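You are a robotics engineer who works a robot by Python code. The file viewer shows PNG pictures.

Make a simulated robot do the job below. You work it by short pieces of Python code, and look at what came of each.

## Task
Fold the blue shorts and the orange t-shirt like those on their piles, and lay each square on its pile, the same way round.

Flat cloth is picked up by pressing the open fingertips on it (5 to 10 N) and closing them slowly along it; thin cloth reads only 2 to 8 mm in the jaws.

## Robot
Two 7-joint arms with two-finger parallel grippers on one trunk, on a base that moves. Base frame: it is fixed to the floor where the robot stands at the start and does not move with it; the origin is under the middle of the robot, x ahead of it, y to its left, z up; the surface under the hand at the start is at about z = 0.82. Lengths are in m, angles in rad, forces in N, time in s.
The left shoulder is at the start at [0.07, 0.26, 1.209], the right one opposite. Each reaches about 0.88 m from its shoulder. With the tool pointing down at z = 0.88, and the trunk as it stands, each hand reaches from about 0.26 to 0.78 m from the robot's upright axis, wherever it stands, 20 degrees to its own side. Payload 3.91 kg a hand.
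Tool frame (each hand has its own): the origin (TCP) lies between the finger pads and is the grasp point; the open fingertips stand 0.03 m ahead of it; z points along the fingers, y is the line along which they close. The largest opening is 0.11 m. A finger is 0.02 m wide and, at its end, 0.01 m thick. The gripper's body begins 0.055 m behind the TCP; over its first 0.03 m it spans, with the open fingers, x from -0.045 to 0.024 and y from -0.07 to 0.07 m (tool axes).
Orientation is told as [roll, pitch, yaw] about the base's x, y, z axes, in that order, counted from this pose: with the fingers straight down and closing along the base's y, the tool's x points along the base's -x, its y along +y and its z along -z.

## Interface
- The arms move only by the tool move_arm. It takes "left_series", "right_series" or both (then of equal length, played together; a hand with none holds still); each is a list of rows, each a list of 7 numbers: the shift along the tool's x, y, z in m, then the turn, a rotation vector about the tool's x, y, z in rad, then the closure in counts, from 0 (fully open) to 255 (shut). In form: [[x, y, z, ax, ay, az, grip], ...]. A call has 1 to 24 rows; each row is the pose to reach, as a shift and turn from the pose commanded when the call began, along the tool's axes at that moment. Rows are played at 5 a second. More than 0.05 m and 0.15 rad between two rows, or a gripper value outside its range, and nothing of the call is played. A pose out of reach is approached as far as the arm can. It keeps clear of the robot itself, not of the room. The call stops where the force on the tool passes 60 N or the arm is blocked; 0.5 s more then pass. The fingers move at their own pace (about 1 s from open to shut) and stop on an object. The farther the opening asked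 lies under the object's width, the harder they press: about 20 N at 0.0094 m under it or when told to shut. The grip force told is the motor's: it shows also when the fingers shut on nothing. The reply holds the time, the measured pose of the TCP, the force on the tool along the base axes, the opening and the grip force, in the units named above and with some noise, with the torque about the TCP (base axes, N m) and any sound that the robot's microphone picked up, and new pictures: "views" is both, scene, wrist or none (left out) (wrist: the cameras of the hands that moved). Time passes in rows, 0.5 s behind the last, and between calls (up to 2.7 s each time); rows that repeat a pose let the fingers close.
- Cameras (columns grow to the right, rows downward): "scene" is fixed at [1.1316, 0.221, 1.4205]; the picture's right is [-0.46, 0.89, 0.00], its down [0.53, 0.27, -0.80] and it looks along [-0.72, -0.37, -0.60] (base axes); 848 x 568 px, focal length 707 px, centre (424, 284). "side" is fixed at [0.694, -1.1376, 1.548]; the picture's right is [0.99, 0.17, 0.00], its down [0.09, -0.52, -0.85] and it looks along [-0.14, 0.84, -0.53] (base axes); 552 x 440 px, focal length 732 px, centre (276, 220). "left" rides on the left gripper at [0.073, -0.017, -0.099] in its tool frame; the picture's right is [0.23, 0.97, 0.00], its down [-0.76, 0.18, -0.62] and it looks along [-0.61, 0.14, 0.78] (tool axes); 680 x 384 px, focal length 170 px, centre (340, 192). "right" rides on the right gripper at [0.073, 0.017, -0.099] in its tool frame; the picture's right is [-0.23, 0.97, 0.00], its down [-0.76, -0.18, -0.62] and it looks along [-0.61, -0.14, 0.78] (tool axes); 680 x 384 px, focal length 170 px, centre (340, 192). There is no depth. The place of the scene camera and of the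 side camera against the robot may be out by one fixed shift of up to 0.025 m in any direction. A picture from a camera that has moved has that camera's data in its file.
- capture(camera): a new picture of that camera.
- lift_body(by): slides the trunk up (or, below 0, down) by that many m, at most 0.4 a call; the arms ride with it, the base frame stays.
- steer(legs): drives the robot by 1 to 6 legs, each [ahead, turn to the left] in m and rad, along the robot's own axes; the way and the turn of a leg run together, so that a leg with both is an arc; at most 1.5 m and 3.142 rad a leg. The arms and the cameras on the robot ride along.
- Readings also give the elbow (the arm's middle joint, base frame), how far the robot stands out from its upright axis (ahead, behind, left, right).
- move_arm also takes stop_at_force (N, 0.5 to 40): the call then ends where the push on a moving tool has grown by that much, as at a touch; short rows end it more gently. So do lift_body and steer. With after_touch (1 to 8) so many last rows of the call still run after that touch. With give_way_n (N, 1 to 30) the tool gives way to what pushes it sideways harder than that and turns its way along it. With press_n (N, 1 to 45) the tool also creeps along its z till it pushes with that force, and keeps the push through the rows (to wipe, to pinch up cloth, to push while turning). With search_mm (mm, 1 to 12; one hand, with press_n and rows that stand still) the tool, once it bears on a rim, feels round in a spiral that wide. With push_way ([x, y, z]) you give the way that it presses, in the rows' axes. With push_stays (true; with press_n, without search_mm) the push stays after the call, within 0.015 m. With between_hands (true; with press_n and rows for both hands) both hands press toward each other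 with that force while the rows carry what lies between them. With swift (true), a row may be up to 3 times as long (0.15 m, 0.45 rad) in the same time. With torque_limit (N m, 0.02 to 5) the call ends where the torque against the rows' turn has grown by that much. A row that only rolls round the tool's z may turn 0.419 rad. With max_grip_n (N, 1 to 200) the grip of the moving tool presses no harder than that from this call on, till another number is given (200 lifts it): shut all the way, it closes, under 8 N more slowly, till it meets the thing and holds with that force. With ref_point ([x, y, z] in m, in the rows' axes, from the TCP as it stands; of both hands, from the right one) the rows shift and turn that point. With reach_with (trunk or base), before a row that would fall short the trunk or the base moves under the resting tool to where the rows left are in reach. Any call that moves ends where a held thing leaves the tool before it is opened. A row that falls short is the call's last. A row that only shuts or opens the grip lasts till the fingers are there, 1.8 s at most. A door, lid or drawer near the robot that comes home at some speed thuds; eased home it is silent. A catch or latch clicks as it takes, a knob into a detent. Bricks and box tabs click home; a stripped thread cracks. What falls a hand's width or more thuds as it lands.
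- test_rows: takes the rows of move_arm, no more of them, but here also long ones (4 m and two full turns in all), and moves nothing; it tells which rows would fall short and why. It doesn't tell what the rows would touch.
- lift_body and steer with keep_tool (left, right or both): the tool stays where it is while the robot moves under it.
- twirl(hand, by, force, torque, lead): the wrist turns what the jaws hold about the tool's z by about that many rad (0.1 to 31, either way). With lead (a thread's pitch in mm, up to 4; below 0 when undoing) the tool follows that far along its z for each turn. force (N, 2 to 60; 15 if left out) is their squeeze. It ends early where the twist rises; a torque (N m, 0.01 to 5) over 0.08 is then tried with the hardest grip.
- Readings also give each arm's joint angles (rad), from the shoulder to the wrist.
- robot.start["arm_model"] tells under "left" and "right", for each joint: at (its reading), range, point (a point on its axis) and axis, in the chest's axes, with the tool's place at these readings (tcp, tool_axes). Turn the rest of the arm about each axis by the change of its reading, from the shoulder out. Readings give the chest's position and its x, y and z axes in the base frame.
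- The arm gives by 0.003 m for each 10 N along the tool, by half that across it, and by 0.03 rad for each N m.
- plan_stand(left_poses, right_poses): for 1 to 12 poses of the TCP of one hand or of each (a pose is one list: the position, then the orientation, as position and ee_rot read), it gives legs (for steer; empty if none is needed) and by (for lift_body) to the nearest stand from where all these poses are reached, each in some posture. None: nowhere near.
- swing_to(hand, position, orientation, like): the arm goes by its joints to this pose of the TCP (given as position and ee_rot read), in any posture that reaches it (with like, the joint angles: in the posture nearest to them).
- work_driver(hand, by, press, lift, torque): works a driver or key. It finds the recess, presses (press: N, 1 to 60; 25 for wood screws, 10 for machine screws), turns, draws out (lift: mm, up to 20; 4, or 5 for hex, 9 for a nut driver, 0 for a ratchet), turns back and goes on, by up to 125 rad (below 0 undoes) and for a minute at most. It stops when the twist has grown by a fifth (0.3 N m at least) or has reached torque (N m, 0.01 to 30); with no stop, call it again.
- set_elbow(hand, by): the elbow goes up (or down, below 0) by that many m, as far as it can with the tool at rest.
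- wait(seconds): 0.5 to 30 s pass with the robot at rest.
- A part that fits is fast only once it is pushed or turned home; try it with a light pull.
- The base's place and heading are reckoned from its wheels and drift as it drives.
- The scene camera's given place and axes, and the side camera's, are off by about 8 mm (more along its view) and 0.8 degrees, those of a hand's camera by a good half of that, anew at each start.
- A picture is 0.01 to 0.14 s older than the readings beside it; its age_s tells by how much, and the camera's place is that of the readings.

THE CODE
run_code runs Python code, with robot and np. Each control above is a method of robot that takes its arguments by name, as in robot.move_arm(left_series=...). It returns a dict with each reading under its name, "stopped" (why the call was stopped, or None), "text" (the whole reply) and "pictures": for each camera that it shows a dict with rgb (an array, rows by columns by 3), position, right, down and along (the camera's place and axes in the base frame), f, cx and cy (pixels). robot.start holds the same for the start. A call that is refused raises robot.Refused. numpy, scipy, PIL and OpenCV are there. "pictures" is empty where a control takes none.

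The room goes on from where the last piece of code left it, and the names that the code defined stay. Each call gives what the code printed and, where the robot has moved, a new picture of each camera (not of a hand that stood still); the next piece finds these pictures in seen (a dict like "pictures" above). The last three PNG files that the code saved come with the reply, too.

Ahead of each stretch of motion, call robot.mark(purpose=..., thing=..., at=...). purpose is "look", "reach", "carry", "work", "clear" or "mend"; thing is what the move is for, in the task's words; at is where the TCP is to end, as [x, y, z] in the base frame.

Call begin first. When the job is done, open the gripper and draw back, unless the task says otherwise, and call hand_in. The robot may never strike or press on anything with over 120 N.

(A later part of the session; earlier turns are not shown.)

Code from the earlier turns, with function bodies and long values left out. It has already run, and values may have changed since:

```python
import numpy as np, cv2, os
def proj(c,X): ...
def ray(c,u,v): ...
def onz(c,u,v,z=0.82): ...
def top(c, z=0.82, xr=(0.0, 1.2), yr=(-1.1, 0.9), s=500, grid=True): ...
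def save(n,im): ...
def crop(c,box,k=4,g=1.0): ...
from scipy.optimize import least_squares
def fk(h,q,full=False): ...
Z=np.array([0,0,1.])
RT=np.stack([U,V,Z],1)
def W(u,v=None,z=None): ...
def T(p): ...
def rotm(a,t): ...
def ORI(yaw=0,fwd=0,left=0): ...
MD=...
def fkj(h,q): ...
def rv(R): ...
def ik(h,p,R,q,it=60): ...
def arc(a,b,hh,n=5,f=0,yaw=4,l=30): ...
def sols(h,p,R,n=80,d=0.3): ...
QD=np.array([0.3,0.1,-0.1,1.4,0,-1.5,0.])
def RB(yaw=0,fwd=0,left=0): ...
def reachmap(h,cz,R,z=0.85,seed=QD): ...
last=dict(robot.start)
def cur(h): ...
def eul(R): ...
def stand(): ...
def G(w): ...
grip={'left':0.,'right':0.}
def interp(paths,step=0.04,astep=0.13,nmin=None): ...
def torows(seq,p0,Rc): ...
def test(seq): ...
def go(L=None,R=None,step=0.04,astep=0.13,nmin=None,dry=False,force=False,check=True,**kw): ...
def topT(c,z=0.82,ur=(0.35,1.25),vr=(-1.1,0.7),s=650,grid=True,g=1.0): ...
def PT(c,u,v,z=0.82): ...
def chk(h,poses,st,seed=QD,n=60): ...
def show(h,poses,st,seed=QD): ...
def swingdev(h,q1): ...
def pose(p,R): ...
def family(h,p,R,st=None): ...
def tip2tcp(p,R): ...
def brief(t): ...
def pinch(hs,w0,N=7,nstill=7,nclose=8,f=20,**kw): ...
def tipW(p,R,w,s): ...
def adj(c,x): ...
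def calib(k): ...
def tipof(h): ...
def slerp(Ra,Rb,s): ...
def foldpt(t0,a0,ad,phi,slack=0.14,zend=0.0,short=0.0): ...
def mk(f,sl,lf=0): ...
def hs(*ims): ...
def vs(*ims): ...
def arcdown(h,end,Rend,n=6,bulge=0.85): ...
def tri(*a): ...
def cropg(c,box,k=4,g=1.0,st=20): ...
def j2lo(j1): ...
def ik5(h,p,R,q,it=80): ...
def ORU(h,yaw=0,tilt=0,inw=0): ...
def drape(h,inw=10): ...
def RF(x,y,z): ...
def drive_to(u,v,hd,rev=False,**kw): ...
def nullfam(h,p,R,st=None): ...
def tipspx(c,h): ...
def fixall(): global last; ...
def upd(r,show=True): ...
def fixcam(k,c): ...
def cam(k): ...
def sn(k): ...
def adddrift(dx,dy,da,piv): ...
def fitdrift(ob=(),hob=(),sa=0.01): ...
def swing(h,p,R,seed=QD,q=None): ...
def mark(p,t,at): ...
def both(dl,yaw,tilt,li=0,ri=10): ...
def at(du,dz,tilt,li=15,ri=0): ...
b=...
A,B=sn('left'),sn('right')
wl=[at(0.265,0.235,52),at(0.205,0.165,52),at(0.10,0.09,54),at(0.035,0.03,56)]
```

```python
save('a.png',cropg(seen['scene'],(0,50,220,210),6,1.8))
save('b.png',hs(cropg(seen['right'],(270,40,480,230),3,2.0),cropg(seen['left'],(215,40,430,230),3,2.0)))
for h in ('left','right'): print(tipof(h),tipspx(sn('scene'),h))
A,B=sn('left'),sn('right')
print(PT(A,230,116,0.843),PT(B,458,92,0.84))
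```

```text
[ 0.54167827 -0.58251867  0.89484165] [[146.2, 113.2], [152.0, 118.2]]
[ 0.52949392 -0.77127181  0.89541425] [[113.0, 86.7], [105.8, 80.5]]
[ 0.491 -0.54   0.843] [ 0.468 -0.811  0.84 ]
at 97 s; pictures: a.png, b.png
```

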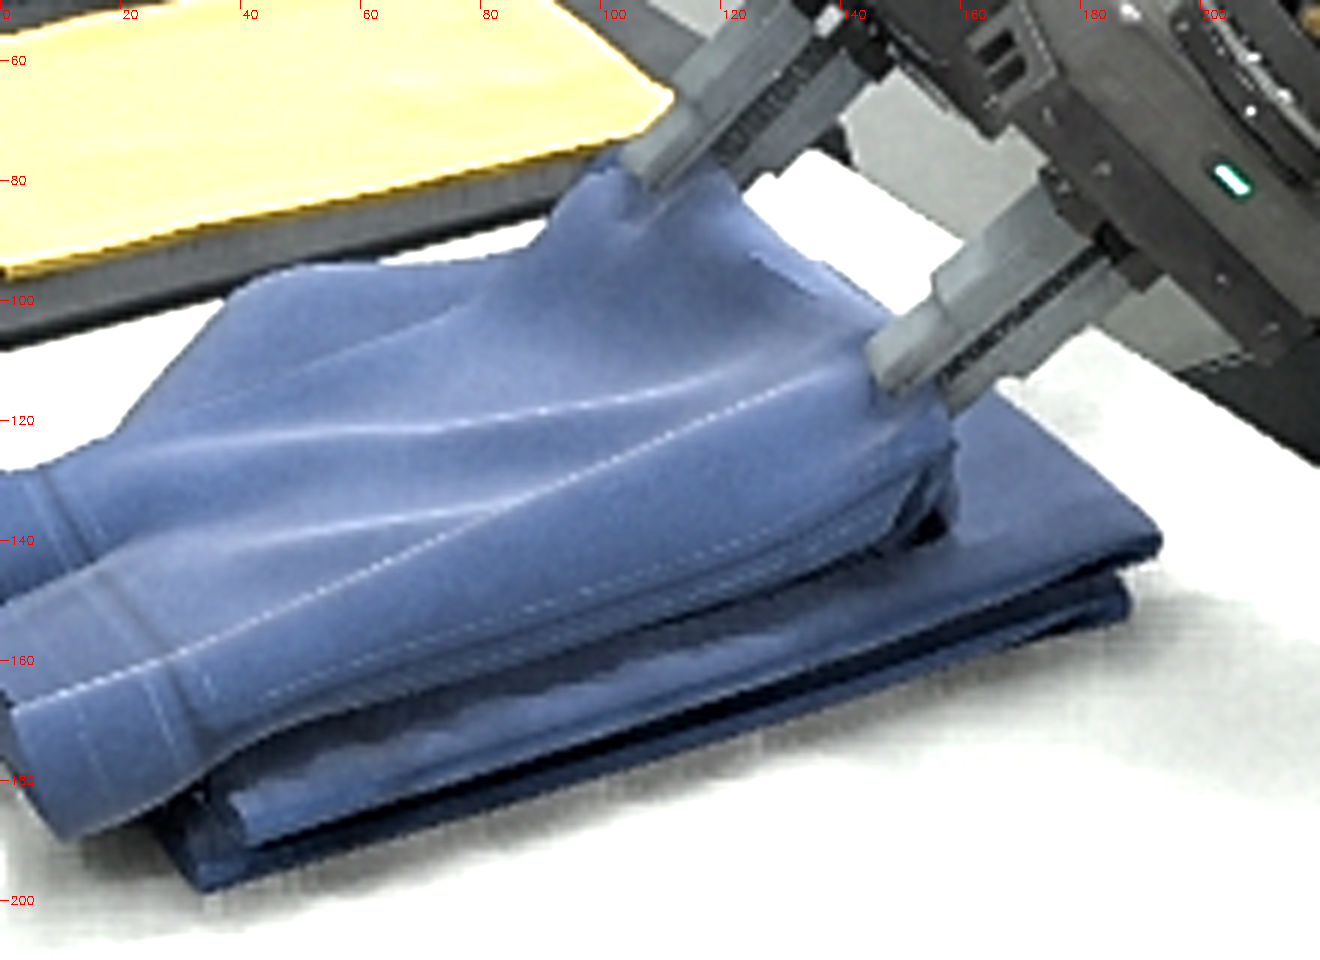

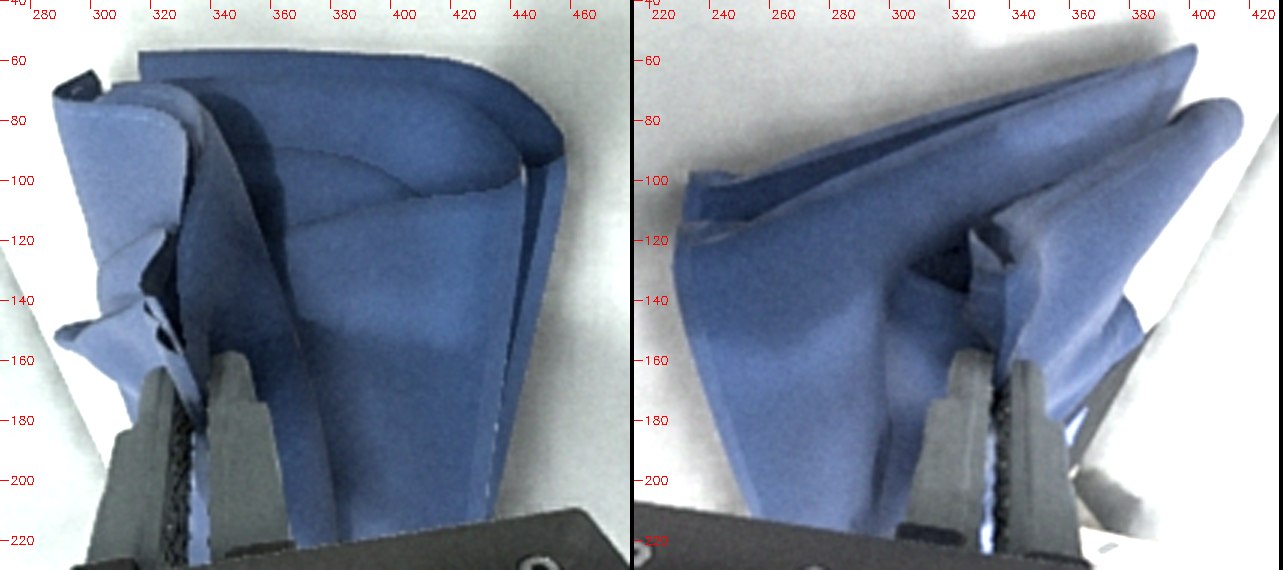

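```python
S_=sn('scene')
print(tri((S_,157,122),(A,327,116)),tri((S_,148,142),(A,305,128)),tri((S_,8,188),(A,412,74)))
print(tri((S_,193,140),(A,229,116)),tri((S_,33,198),(A,402,55)))
print(tri((S_,100,76),(B,324,117)),tri((S_,48,94),(B,290,72)))
```

```text
(array([ 0.541, -0.546,  0.885]), np.float64(0.0102)) (array([ 0.554, -0.581,  0.845]), np.float64(0.0042)) (array([ 0.794, -0.58 ,  0.851]), np.float64(0.0012))
(array([ 0.49 , -0.539,  0.846]), np.float64(0.001)) (array([ 0.77 , -0.557,  0.832]), np.float64(0.0002))
(array([ 0.528, -0.815,  0.898]), np.float64(0.0005)) (array([ 0.621, -0.851,  0.876]), np.float64(0.0004))
at 97 s; pictures: none, as the robot has not moved
```

```python
cfin=np.array([0.497,-0.667,0.864])
wl=[at(0.008,0.012,57),at(0,0,58)]
mark('carry','blue shorts',wl[-1][0][0])
r=go(L=[x[0] for x in wl],R=[x[1] for x in wl],step=0.012)
if r and not r['stopped']:
    o={}
    for h in ('left','right'):
        p,R=cur(h);z=T(R[:,2]);up=np.array([0,0,1.])
        o[h]=[(p+0.006*up,R,G(0.026)),(p+[-0.035,0,0.012],R,G(0.026)),(p+[-0.05,0,0.10],R,G(0.03))]
    mark('clear','blue shorts',o['left'][-1][0])
    r=go(L=o['left'],R=o['right'],step=[0.02,0.015,0.035],nmin=[3,1,1])
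```

```text
t=99.0 stop=None
 left uvz=[ 0.479 -0.562  0.879] w=0.0039 gf=20.2 F=[ 1.  -0.6  0.5] q=[ 0.44  0.06 -1.7   1.38  1.24 -0.92 -0.93] el=[ 0.33 -0.24  1.04]
 right uvz=[ 0.466 -0.761  0.881] w=0.0078 gf=14.1 F=[0.8 0.2 0.1] q=[ 0.23  0.6  -1.07  1.7   0.41 -0.61 -0.89] el=[ 0.05 -0.89  1.07]
t=101.7 stop=None
 left uvz=[ 0.429 -0.562  0.979] w=0.0291 gf=0.0 F=[-0.5 -0.1 -0.3] q=[ 0.12 -0.08 -1.29  1.79  1.46 -0.71 -1.78] el=[ 0.21 -0.26  1.02]
 right uvz=[ 0.415 -0.761  0.981] w=0.0288 gf=0.1 F=[-0.1 -0.3 -0.2] q=[ 0.17  0.75 -1.04  2.13  0.51 -0.87 -1.01] el=[ 0.01 -0.93  1.1 ]
at 102 s; pictures: scene, right, left, side
```

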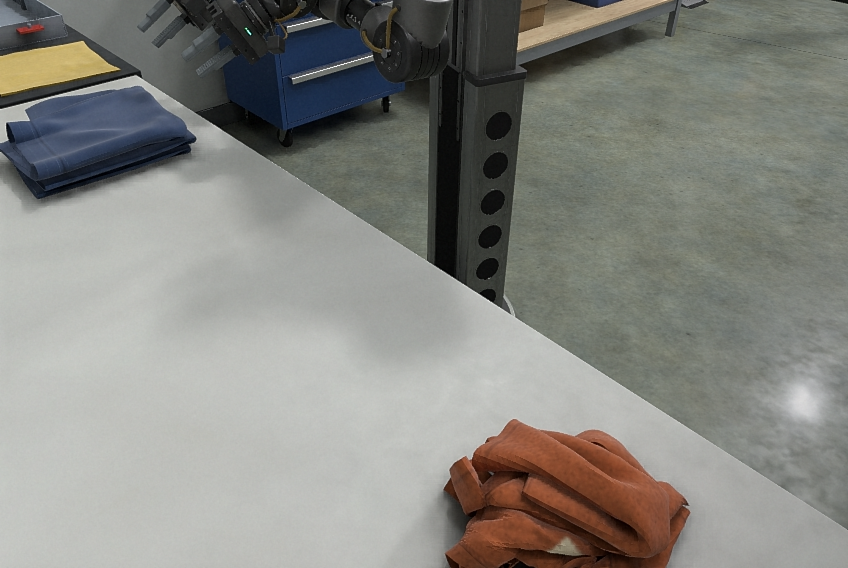

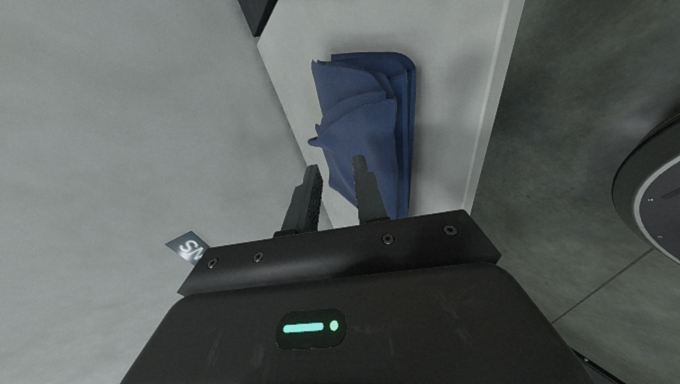

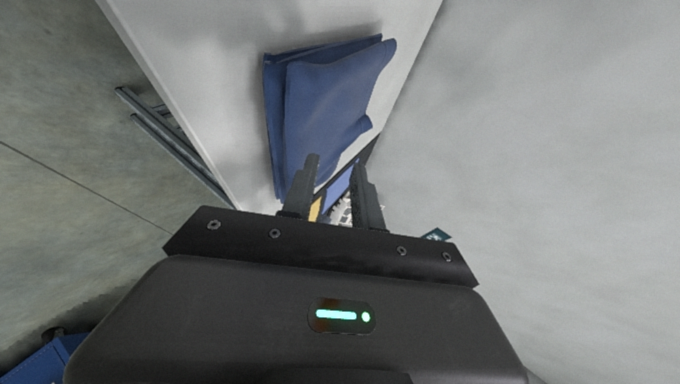

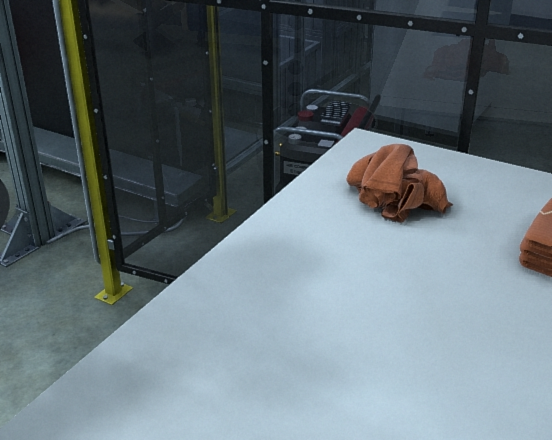

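```python
P5={k:sn(k) for k in seen}
save('a.png',cropg(seen['scene'],(0,70,220,210),6,1.8))
save('b.png',hs(cropg(seen['right'],(290,35,430,230),4,2.0),cropg(seen['left'],(250,20,410,215),4,1.8)))
save('c.png',hs(topT(P5['right'],z=0.86,ur=(0.4,0.9),vr=(-0.95,-0.45),s=1000,g=1.8),topT(P5['left'],z=0.86,ur=(0.4,0.9),vr=(-0.95,-0.45),s=1000,g=1.6)))
```

```text
at 102 s; pictures: a.png, b.png, c.png
```

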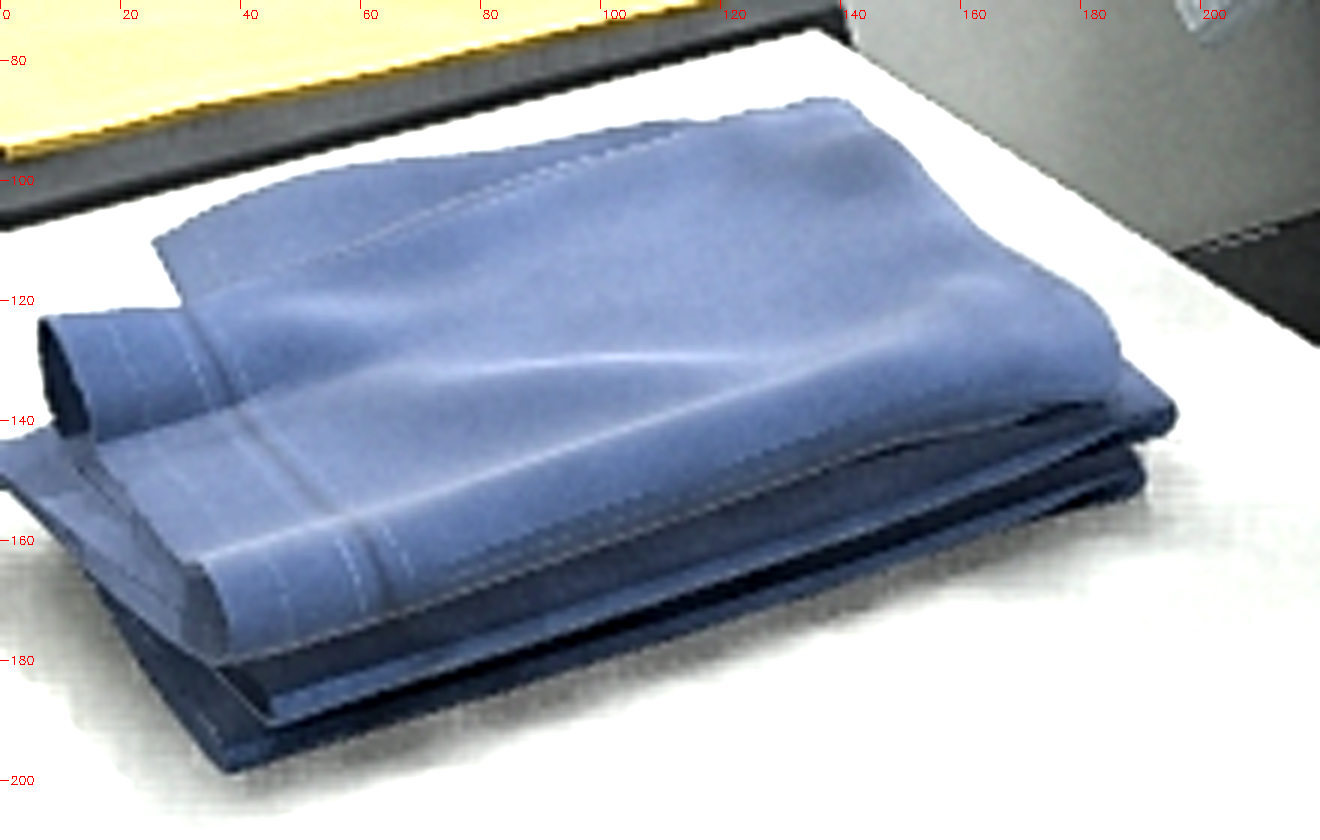

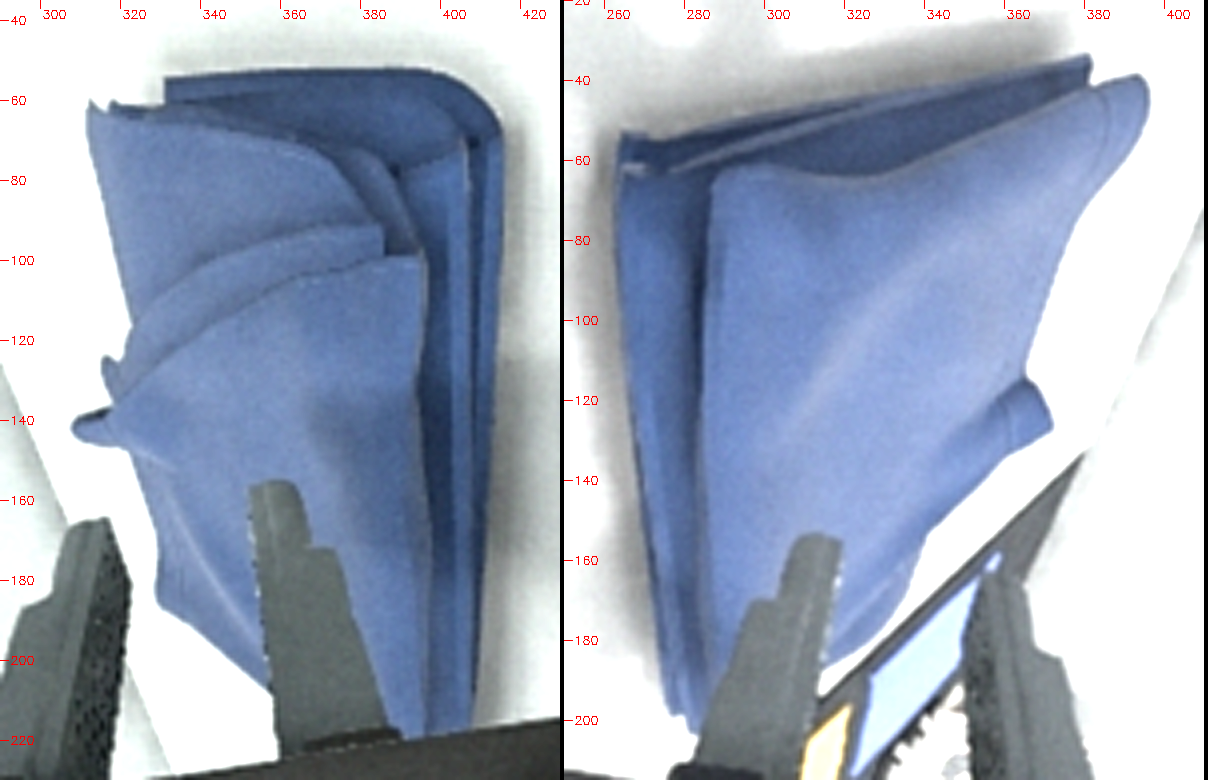

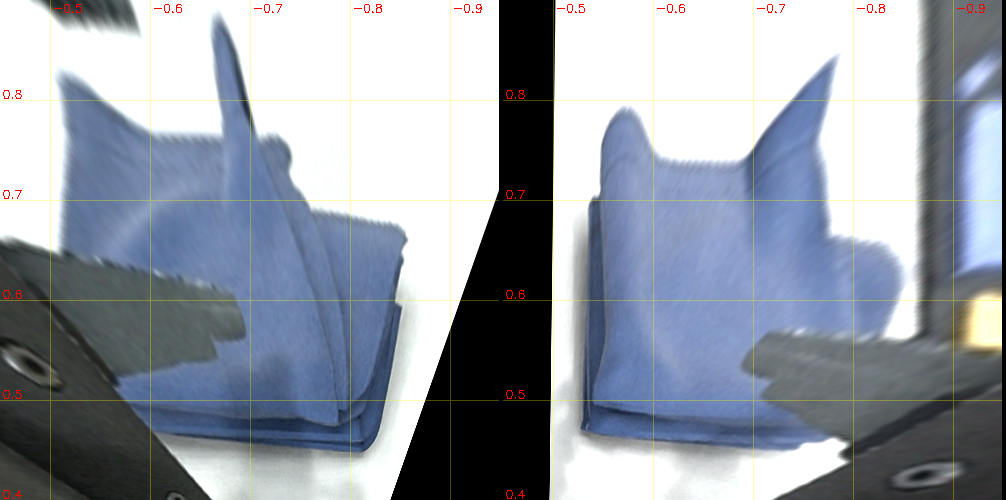

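```python
S_,A,B=P5['scene'],P5['left'],P5['right']
print('pile foldL',tri((S_,196,139),(A,264,62)),'pile waistL',tri((S_,45,190),(A,381,38)),'pile foldR',tri((B,407,72),(S_,139,93)))
print('mine foldL',tri((S_,186,130),(A,288,64)),'waistL',tri((S_,36,172),(A,395,41)),'foldR',tri((S_,139,87),(B,395,100)),'hem',tri((S_,25,110),(B,312,62)))
print('loop',tri((S_,7,123),(B,308,141),(A,372,127)),'lower waistR',tri((S_,-3,146),(B,316,125)))
```

```text
pile foldL (array([ 0.483, -0.542,  0.844]), np.float64(0.0011)) pile waistL (array([ 0.749, -0.554,  0.839]), np.float64(0.0004)) pile foldR (array([ 0.466, -0.809,  0.849]), np.float64(0.0022))
mine foldL (array([ 0.497, -0.541,  0.865]), np.float64(0.0037)) waistL (array([ 0.752, -0.552,  0.87 ]), np.float64(0.0043)) foldR (array([ 0.469, -0.789,  0.867]), np.float64(0.0004)) hem (array([ 0.669, -0.856,  0.857]), np.float64(0.0004))
loop (array([ 0.736, -0.712,  0.896]), np.float64(0.0057)) lower waistR (array([ 0.759, -0.736,  0.856]), np.float64(0.0006))
at 102 s; pictures: none, as the robot has not moved
```

```python
mark('mend','blue shorts',[0.72,-0.73,0.885])
r=upd(robot.steer(legs=[[0.16,0]]));print(np.round(stand(),3));hd=stand()[2]
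Rb_=ORI(-4,20)
Lp=[(RF(0.52,0.1,1.02),ORU('left',hd+30,40,10)),(RF(0.55,0.22,1.02),ORI(hd,38),G(0.08))]
Rp=[([0.62,-0.74,1.0],ORU('right',hd-30,40,0)),(tip2tcp([0.73,-0.675,0.925],Rb_),Rb_,250)]
t=test(interp({'left':Lp+[(None,),(None,)],'right':Rp+[(tip2tcp([0.73,-0.68,0.872],Rb_),),(tip2tcp([0.73,-0.74,0.855],Rb_),)]}));print(brief(t))
if brief(t)=='ok': r=go(L=Lp,R=Rp,step=0.045,astep=0.14)
```

```text
t=103.3 stop=None
 left uvz=[ 0.578 -0.607  0.98 ] w=0.0291 gf=0.2 F=[-0.2  0.3 -0.4] q=[ 0.12 -0.08 -1.29  1.79  1.46 -0.71 -1.78] el=[ 0.36 -0.31  1.02]
 right uvz=[ 0.565 -0.805  0.982] w=0.0288 gf=0.1 F=[-0.3 -0.  -0.2] q=[ 0.17  0.75 -1.04  2.13  0.51 -0.87 -1.01] el=[ 0.17 -0.98  1.1 ]
[  0.185  -0.465 -17.075   1.389]
left : row 2, 3, 4, 5, 6, 7, 8, 9, 10, 11, 12, 13, 14, 15, 16, 17, 18, 19, 20, 21 (row 2: the arm would meet the robot's body; short by 0.016 m and 0.052 rad | right : row 5, 6, 7, 8, 9, 10, 11, 12, 13, 14, 15, 16, 17, 18 (row 5: the arm would meet the robot's body; short by 0.012 m and 0.105 rad
at 103 s; pictures: scene, right, left, side
```

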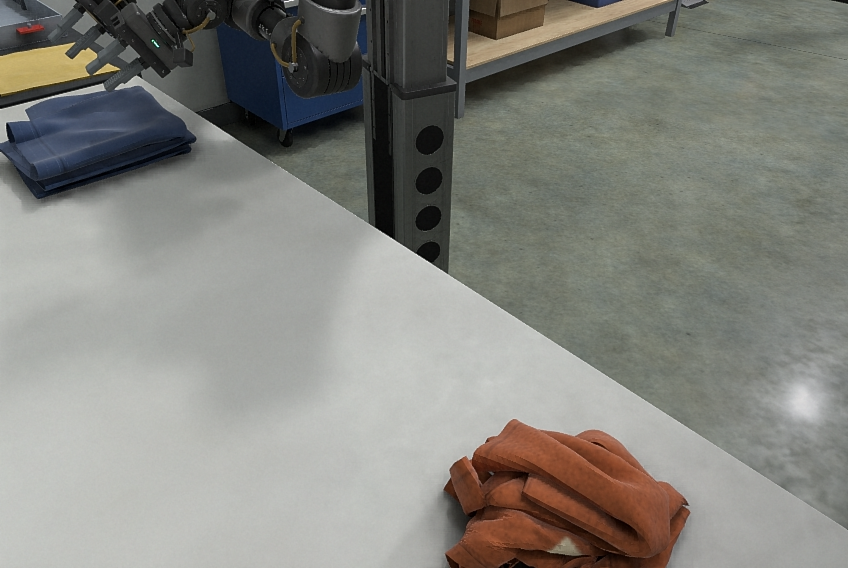

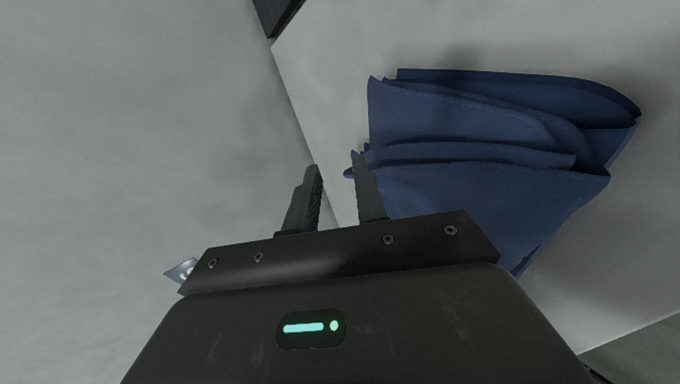

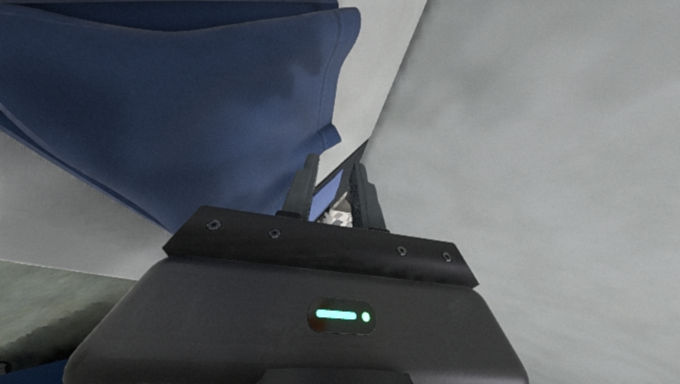

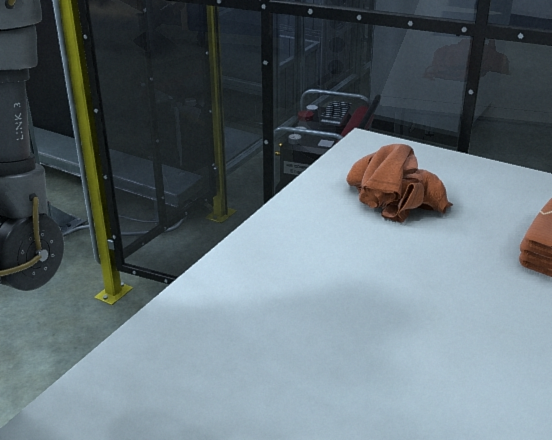

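```python
def frame(st=None):
    st=st or stand();return RT@rotm(Z,np.radians(st[2])),W(st[0],st[1],st[3])
def bestq(h,p,R,st=None,seed=None):
    Rb,o=frame(st);pp=Rb.T@(W(p)-o);RR_=Rb.T@R;m=MD[h]
    q0_=chk(h,[(p,R)],st or stand(),QD if seed is None else seed)[0][1]
    def f(q):
        a,b,_,_=fkj(h,q);r=lambda x:max(x,0)
        return np.concatenate([(a-pp)*300,60*rv(b@RR_.T),[0.35*q[4],4*r(j2lo(q[0])+0.15-q[1]),4*r(-1.68-q[5]),4*r(q[3]-2.3),0.3*r(q[1]-0.5),2*r(abs(q[4])-1.2)]])
    s=least_squares(f,np.clip(q0_,m['lo']+.011,m['hi']-.011),bounds=(m['lo']+.01,m['hi']-.01))
    return s.x,np.linalg.norm(s.fun[:6])/300
def qpose(h,q,st=None):
    Rb,o=frame(st);a,b,_,_=fkj(h,q);return T(Rb@a+o),Rb@b
def jpath(h,p,R,g=None,n=6,q1=None,lift=0):
    if q1 is None:
        q1,er=bestq(h,p,R);print(h,'q',np.round(q1,2),'err %.3f'%er)
    qa=np.array(last[h+'_joint angles']);out=[];g0=grip[h];g=g0 if g is None else g
    for i in range(1,n):
        s=i/n;a,b=qpose(h,qa*(1-s)+q1*s);out.append((a+[0,0,lift*np.sin(np.pi*s)],b,g0+(g-g0)*s))
    out.append((np.array(p,float),R,g));return out
Lp=jpath('left',RF(0.55,0.22,1.02),ORI(hd,38),G(0.08));Rp=jpath('right',tip2tcp([0.73,-0.675,0.925],Rb_),Rb_,250)
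print(np.round([x[0] for x in Lp],2),np.round([x[0] for x in Rp],2))
t=test(interp({'left':Lp+[(None,),(None,)],'right':Rp+[(tip2tcp([0.73,-0.68,0.872],Rb_),),(tip2tcp([0.73,-0.74,0.855],Rb_),)]}));print(brief(t))
if brief(t)=='ok' and min(x[0][2] for x in Lp+Rp)>0.93: r=go(L=Lp,R=Rp,step=0.048,astep=0.145)
```

```text
left q [ 0.19  0.12 -0.23  2.01 -0.   -1.51  0.26] err 0.000
right q [ 0.52 -0.11 -0.32  1.37 -1.08 -1.54  1.2 ] err 0.000
[[ 0.62 -0.61  0.98]
 [ 0.66 -0.6   0.99]
 [ 0.7  -0.57  0.99]
 [ 0.73 -0.53  1.  ]
 [ 0.76 -0.48  1.01]
 [ 0.78 -0.42  1.02]] [[ 0.62 -0.79  0.96]
 [ 0.65 -0.78  0.95]
 [ 0.68 -0.76  0.94]
 [ 0.7  -0.74  0.94]
 [ 0.72 -0.71  0.94]
 [ 0.72 -0.67  0.95]]
ok
t=107.6 stop=None
 left uvz=[ 0.779 -0.416  1.017] w=0.0795 gf=0.2 F=[-0.4  0.1 -0.1] q=[ 0.28  0.17 -0.5   1.95  0.94 -1.52 -0.41] el=[ 0.46 -0.23  1.04]
 right uvz=[ 0.723 -0.675  0.951] w=0.0036 gf=0.0 F=[ 0.   0.  -0.1] q=[ 0.42 -0.12 -0.46  1.47 -0.01 -1.57  0.26] el=[ 0.36 -0.73  1.06]
at 108 s; pictures: scene, right, left, side
```

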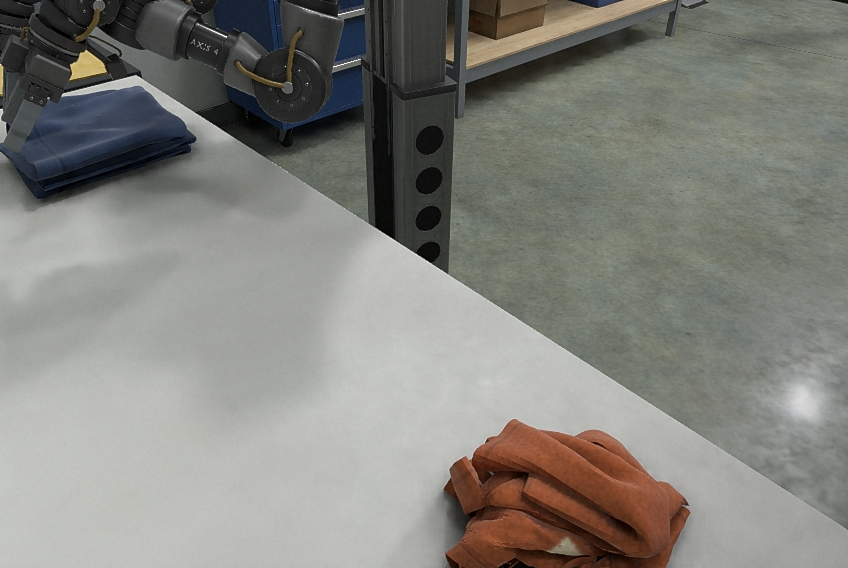

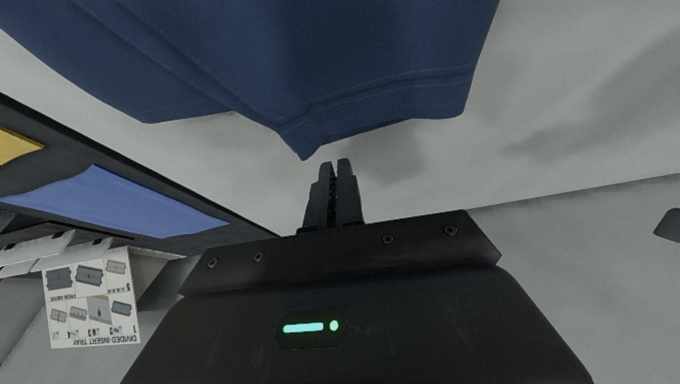

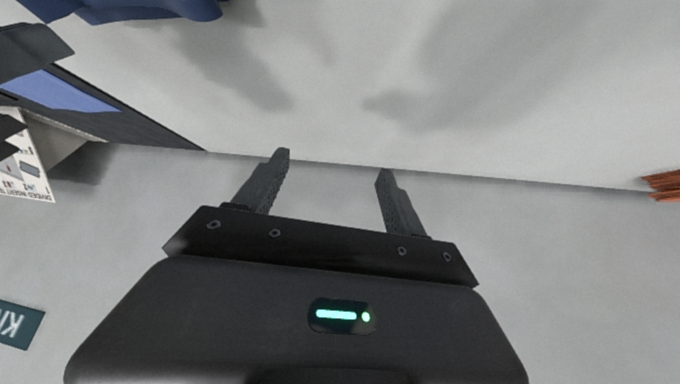

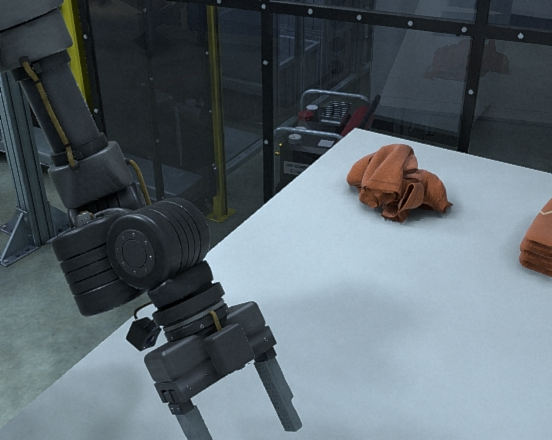

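```python
B=sn('right');print(PT(B,304,161,0.893),PT(B,305,104,0.858),PT(B,316,143,0.858))
Rp=[(tip2tcp(p,Rb_),Rb_) for p in ([0.728,-0.678,0.874],[0.726,-0.705,0.866],[0.725,-0.725,0.856],[0.724,-0.738,0.853],[0.724,-0.738,0.853])]+[(tip2tcp([0.70,-0.73,0.98],ORI(-8,32)),ORI(-8,32))]
mark('mend','blue shorts',Rp[3][0])
r=go(R=Rp,step=[0.025,0.012,0.01,0.01,0.01,0.04])
save('a.png',cropg(robot.capture(camera='scene')['pictures']['scene'],(0,70,220,210),5,1.8))
```

```text
[ 0.744 -0.717  0.893] [ 0.706 -0.698  0.858] [ 0.754 -0.707  0.858]
t=111.8 stop=None
 left uvz=[ 0.779 -0.415  1.017] w=0.0795 gf=0.1 F=[-0.4 -0.  -0.5] q=[ 0.28  0.17 -0.5   1.95  0.94 -1.52 -0.41] el=[ 0.46 -0.23  1.04]
 right uvz=[ 0.684 -0.728  1.005] w=0.0021 gf=0.2 F=[-0.3  0.2 -0.4] q=[ 0.31  0.04 -0.47  1.85  0.02 -1.57  0.31] el=[ 0.31 -0.77  1.04]
at 112 s; pictures: scene, right, side, a.png
```

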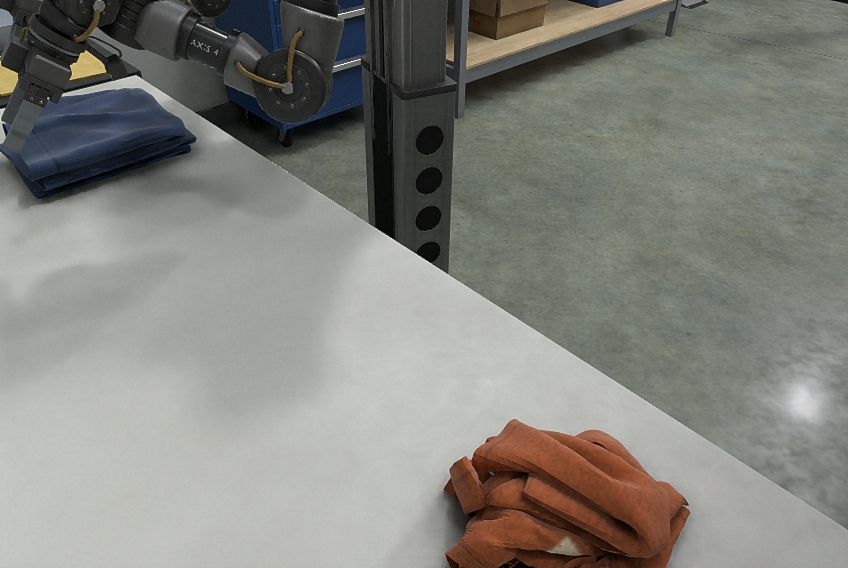

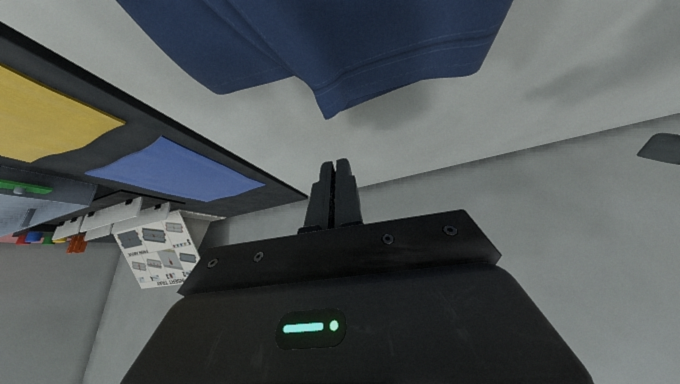

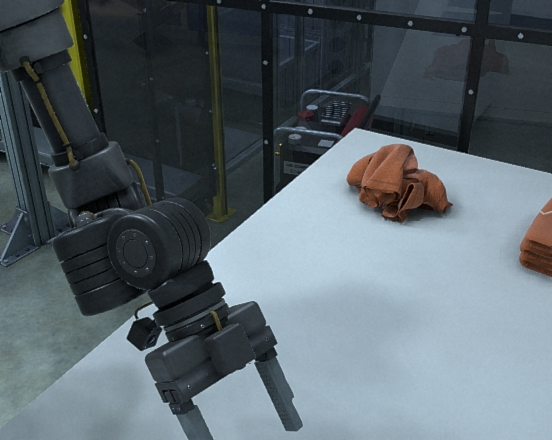

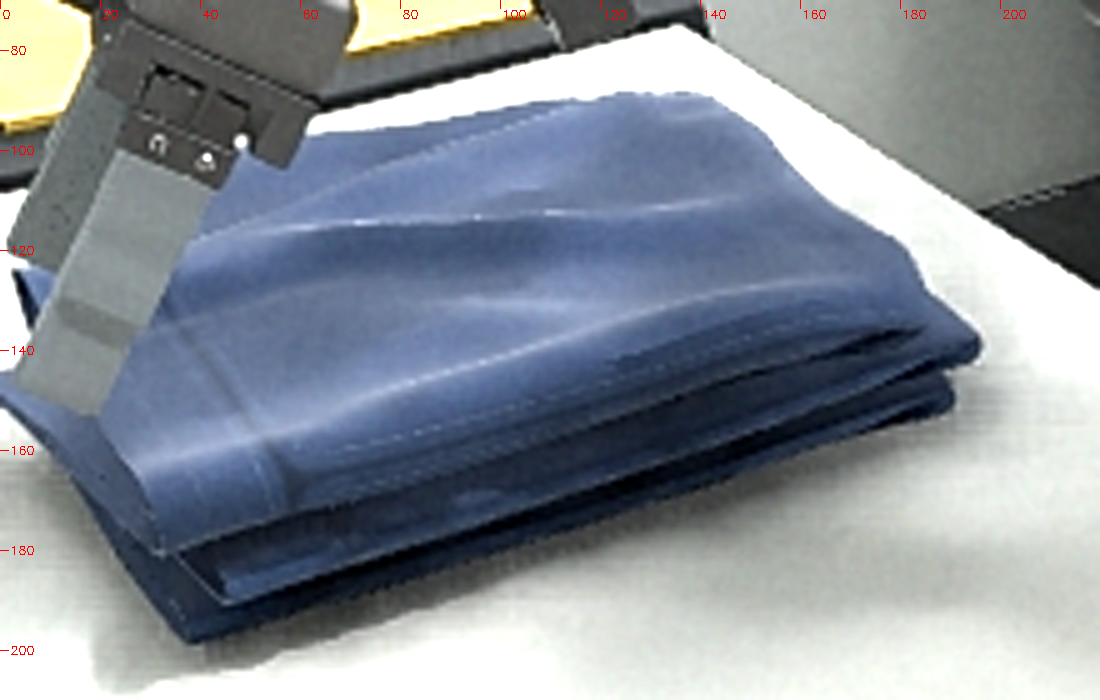

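```python
S_,B,A=cam('scene'),cam('right'),cam('left')
print('corner',tri((S_,3,124),(B,327,119)),'waistL',tri((S_,30,166),(B,478,70)),PT(B,218,95,0.856),PT(B,297,75,0.86))
save('a.png',hs(topT(B,z=0.862,ur=(0.6,0.85),vr=(-0.92,-0.5),s=2000,g=2),))
save('b.png',hs(cropg(B,(130,0,530,130),3,2.0),))
```

```text
corner (array([ 0.735, -0.748,  0.886]), np.float64(0.0012)) waistL (array([ 0.754, -0.572,  0.878]), np.float64(0.0002)) [ 0.674 -0.86   0.856] [ 0.689 -0.762  0.86 ]
at 112 s; pictures: a.png, b.png
```

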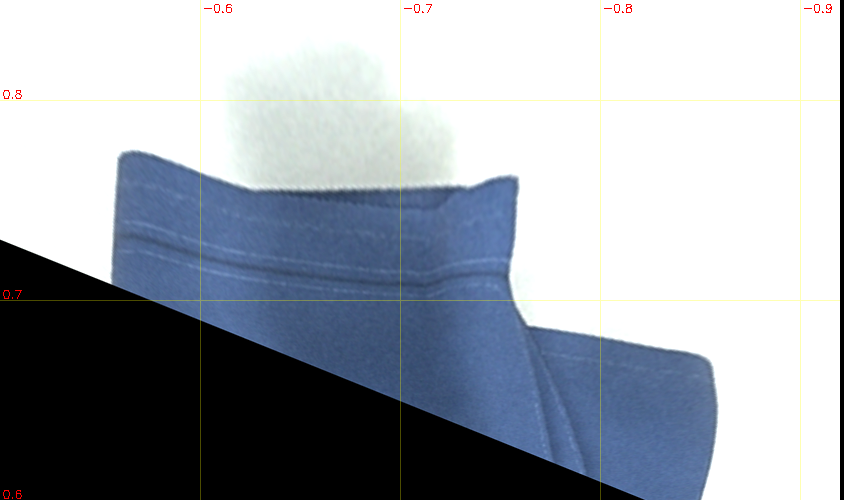

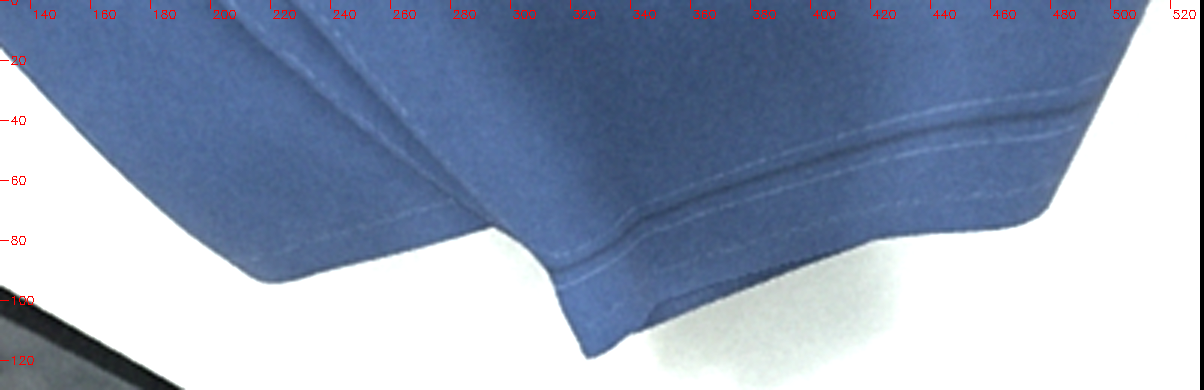

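```python
mark('reach','orange t-shirt',[0.6,0.4,0.95])
r=drive_to(0.14,-0.03,30)
```

```text
[[0.0, 1.972], [0.438, 0.0], [0.0, -1.15]]
t=122.4 stop=None
 left uvz=[0.479 0.437 1.018] w=0.0795 gf=0.0 F=[-0.2 -0.4  0. ] q=[ 0.28  0.17 -0.5   1.95  0.93 -1.52 -0.4 ] el=[0.13 0.33 1.04]
 right uvz=[0.65  0.159 1.006] w=0.0021 gf=0.0 F=[ 0.  -0.3 -0.5] q=[ 0.31  0.04 -0.47  1.85  0.02 -1.58  0.31] el=[ 0.44 -0.15  1.04]
[ 0.12  -0.041 31.34   1.389]
at 122 s; pictures: scene, right, left, side
```

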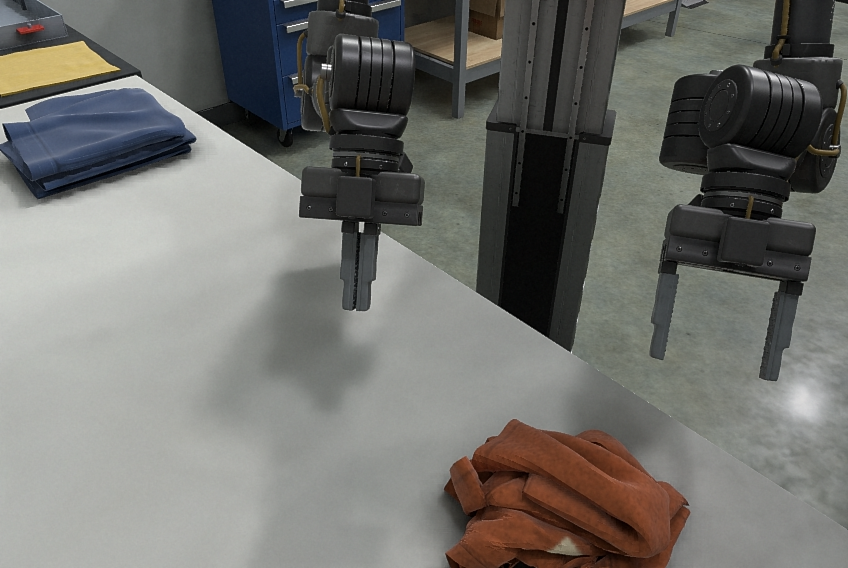

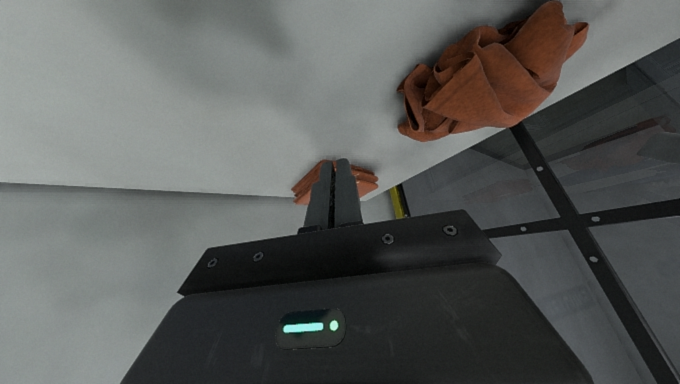

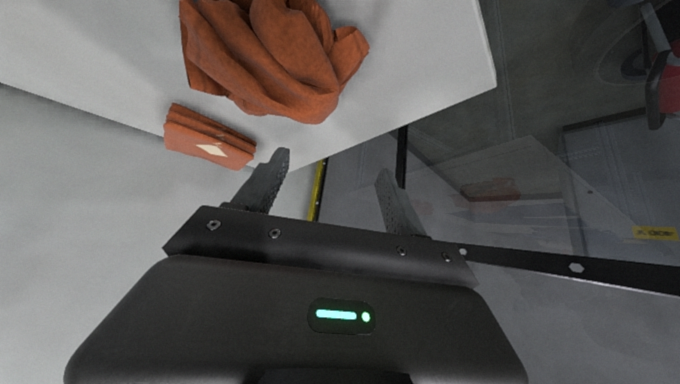

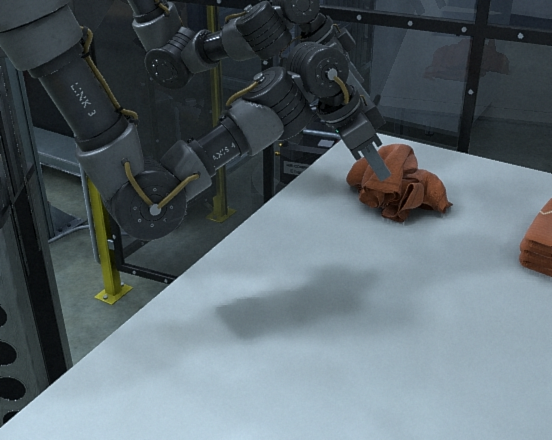

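```python
fitdrift([('scene','left',-1,(657,357)),('scene','left',1,(769,378)),('scene','right',-1,(349,309)),('scene','right',1,(365,309)),('side','right',-1,(384,177))],sa=0.03)
def avg(k,n=4):
    cs=[cam(k) for i in range(n)];c=dict(cs[0]);c['rgb']=np.mean([x['rgb'] for x in cs],0).round().astype('u1');return c
H={k:avg(k) for k in ('scene','side','left','right')}
def enh(im,clip=3.0):
    lab=cv2.cvtColor(im,cv2.COLOR_RGB2LAB);lab[...,0]=cv2.createCLAHE(clip,(4,4)).apply(lab[...,0]);return cv2.cvtColor(lab,cv2.COLOR_LAB2RGB)
save('a.png',enh(cropg(H['right'],(385,0,600,150),6,1.6)))
save('b.png',enh(cropg(H['left'],(150,0,380,180),5,1.5)))
save('c.png',enh(cropg(H['scene'],(430,405,710,568),4,1.5)))
```

```text
drift [0.0102 0.0108] -1.37 [ 0.8 -0.2  0.2 -0.   0.7 -0.7 -1.8 -0.   0.3 -0.3  0.3  0.1 -0.8]
at 122 s; pictures: a.png, b.png, c.png
```

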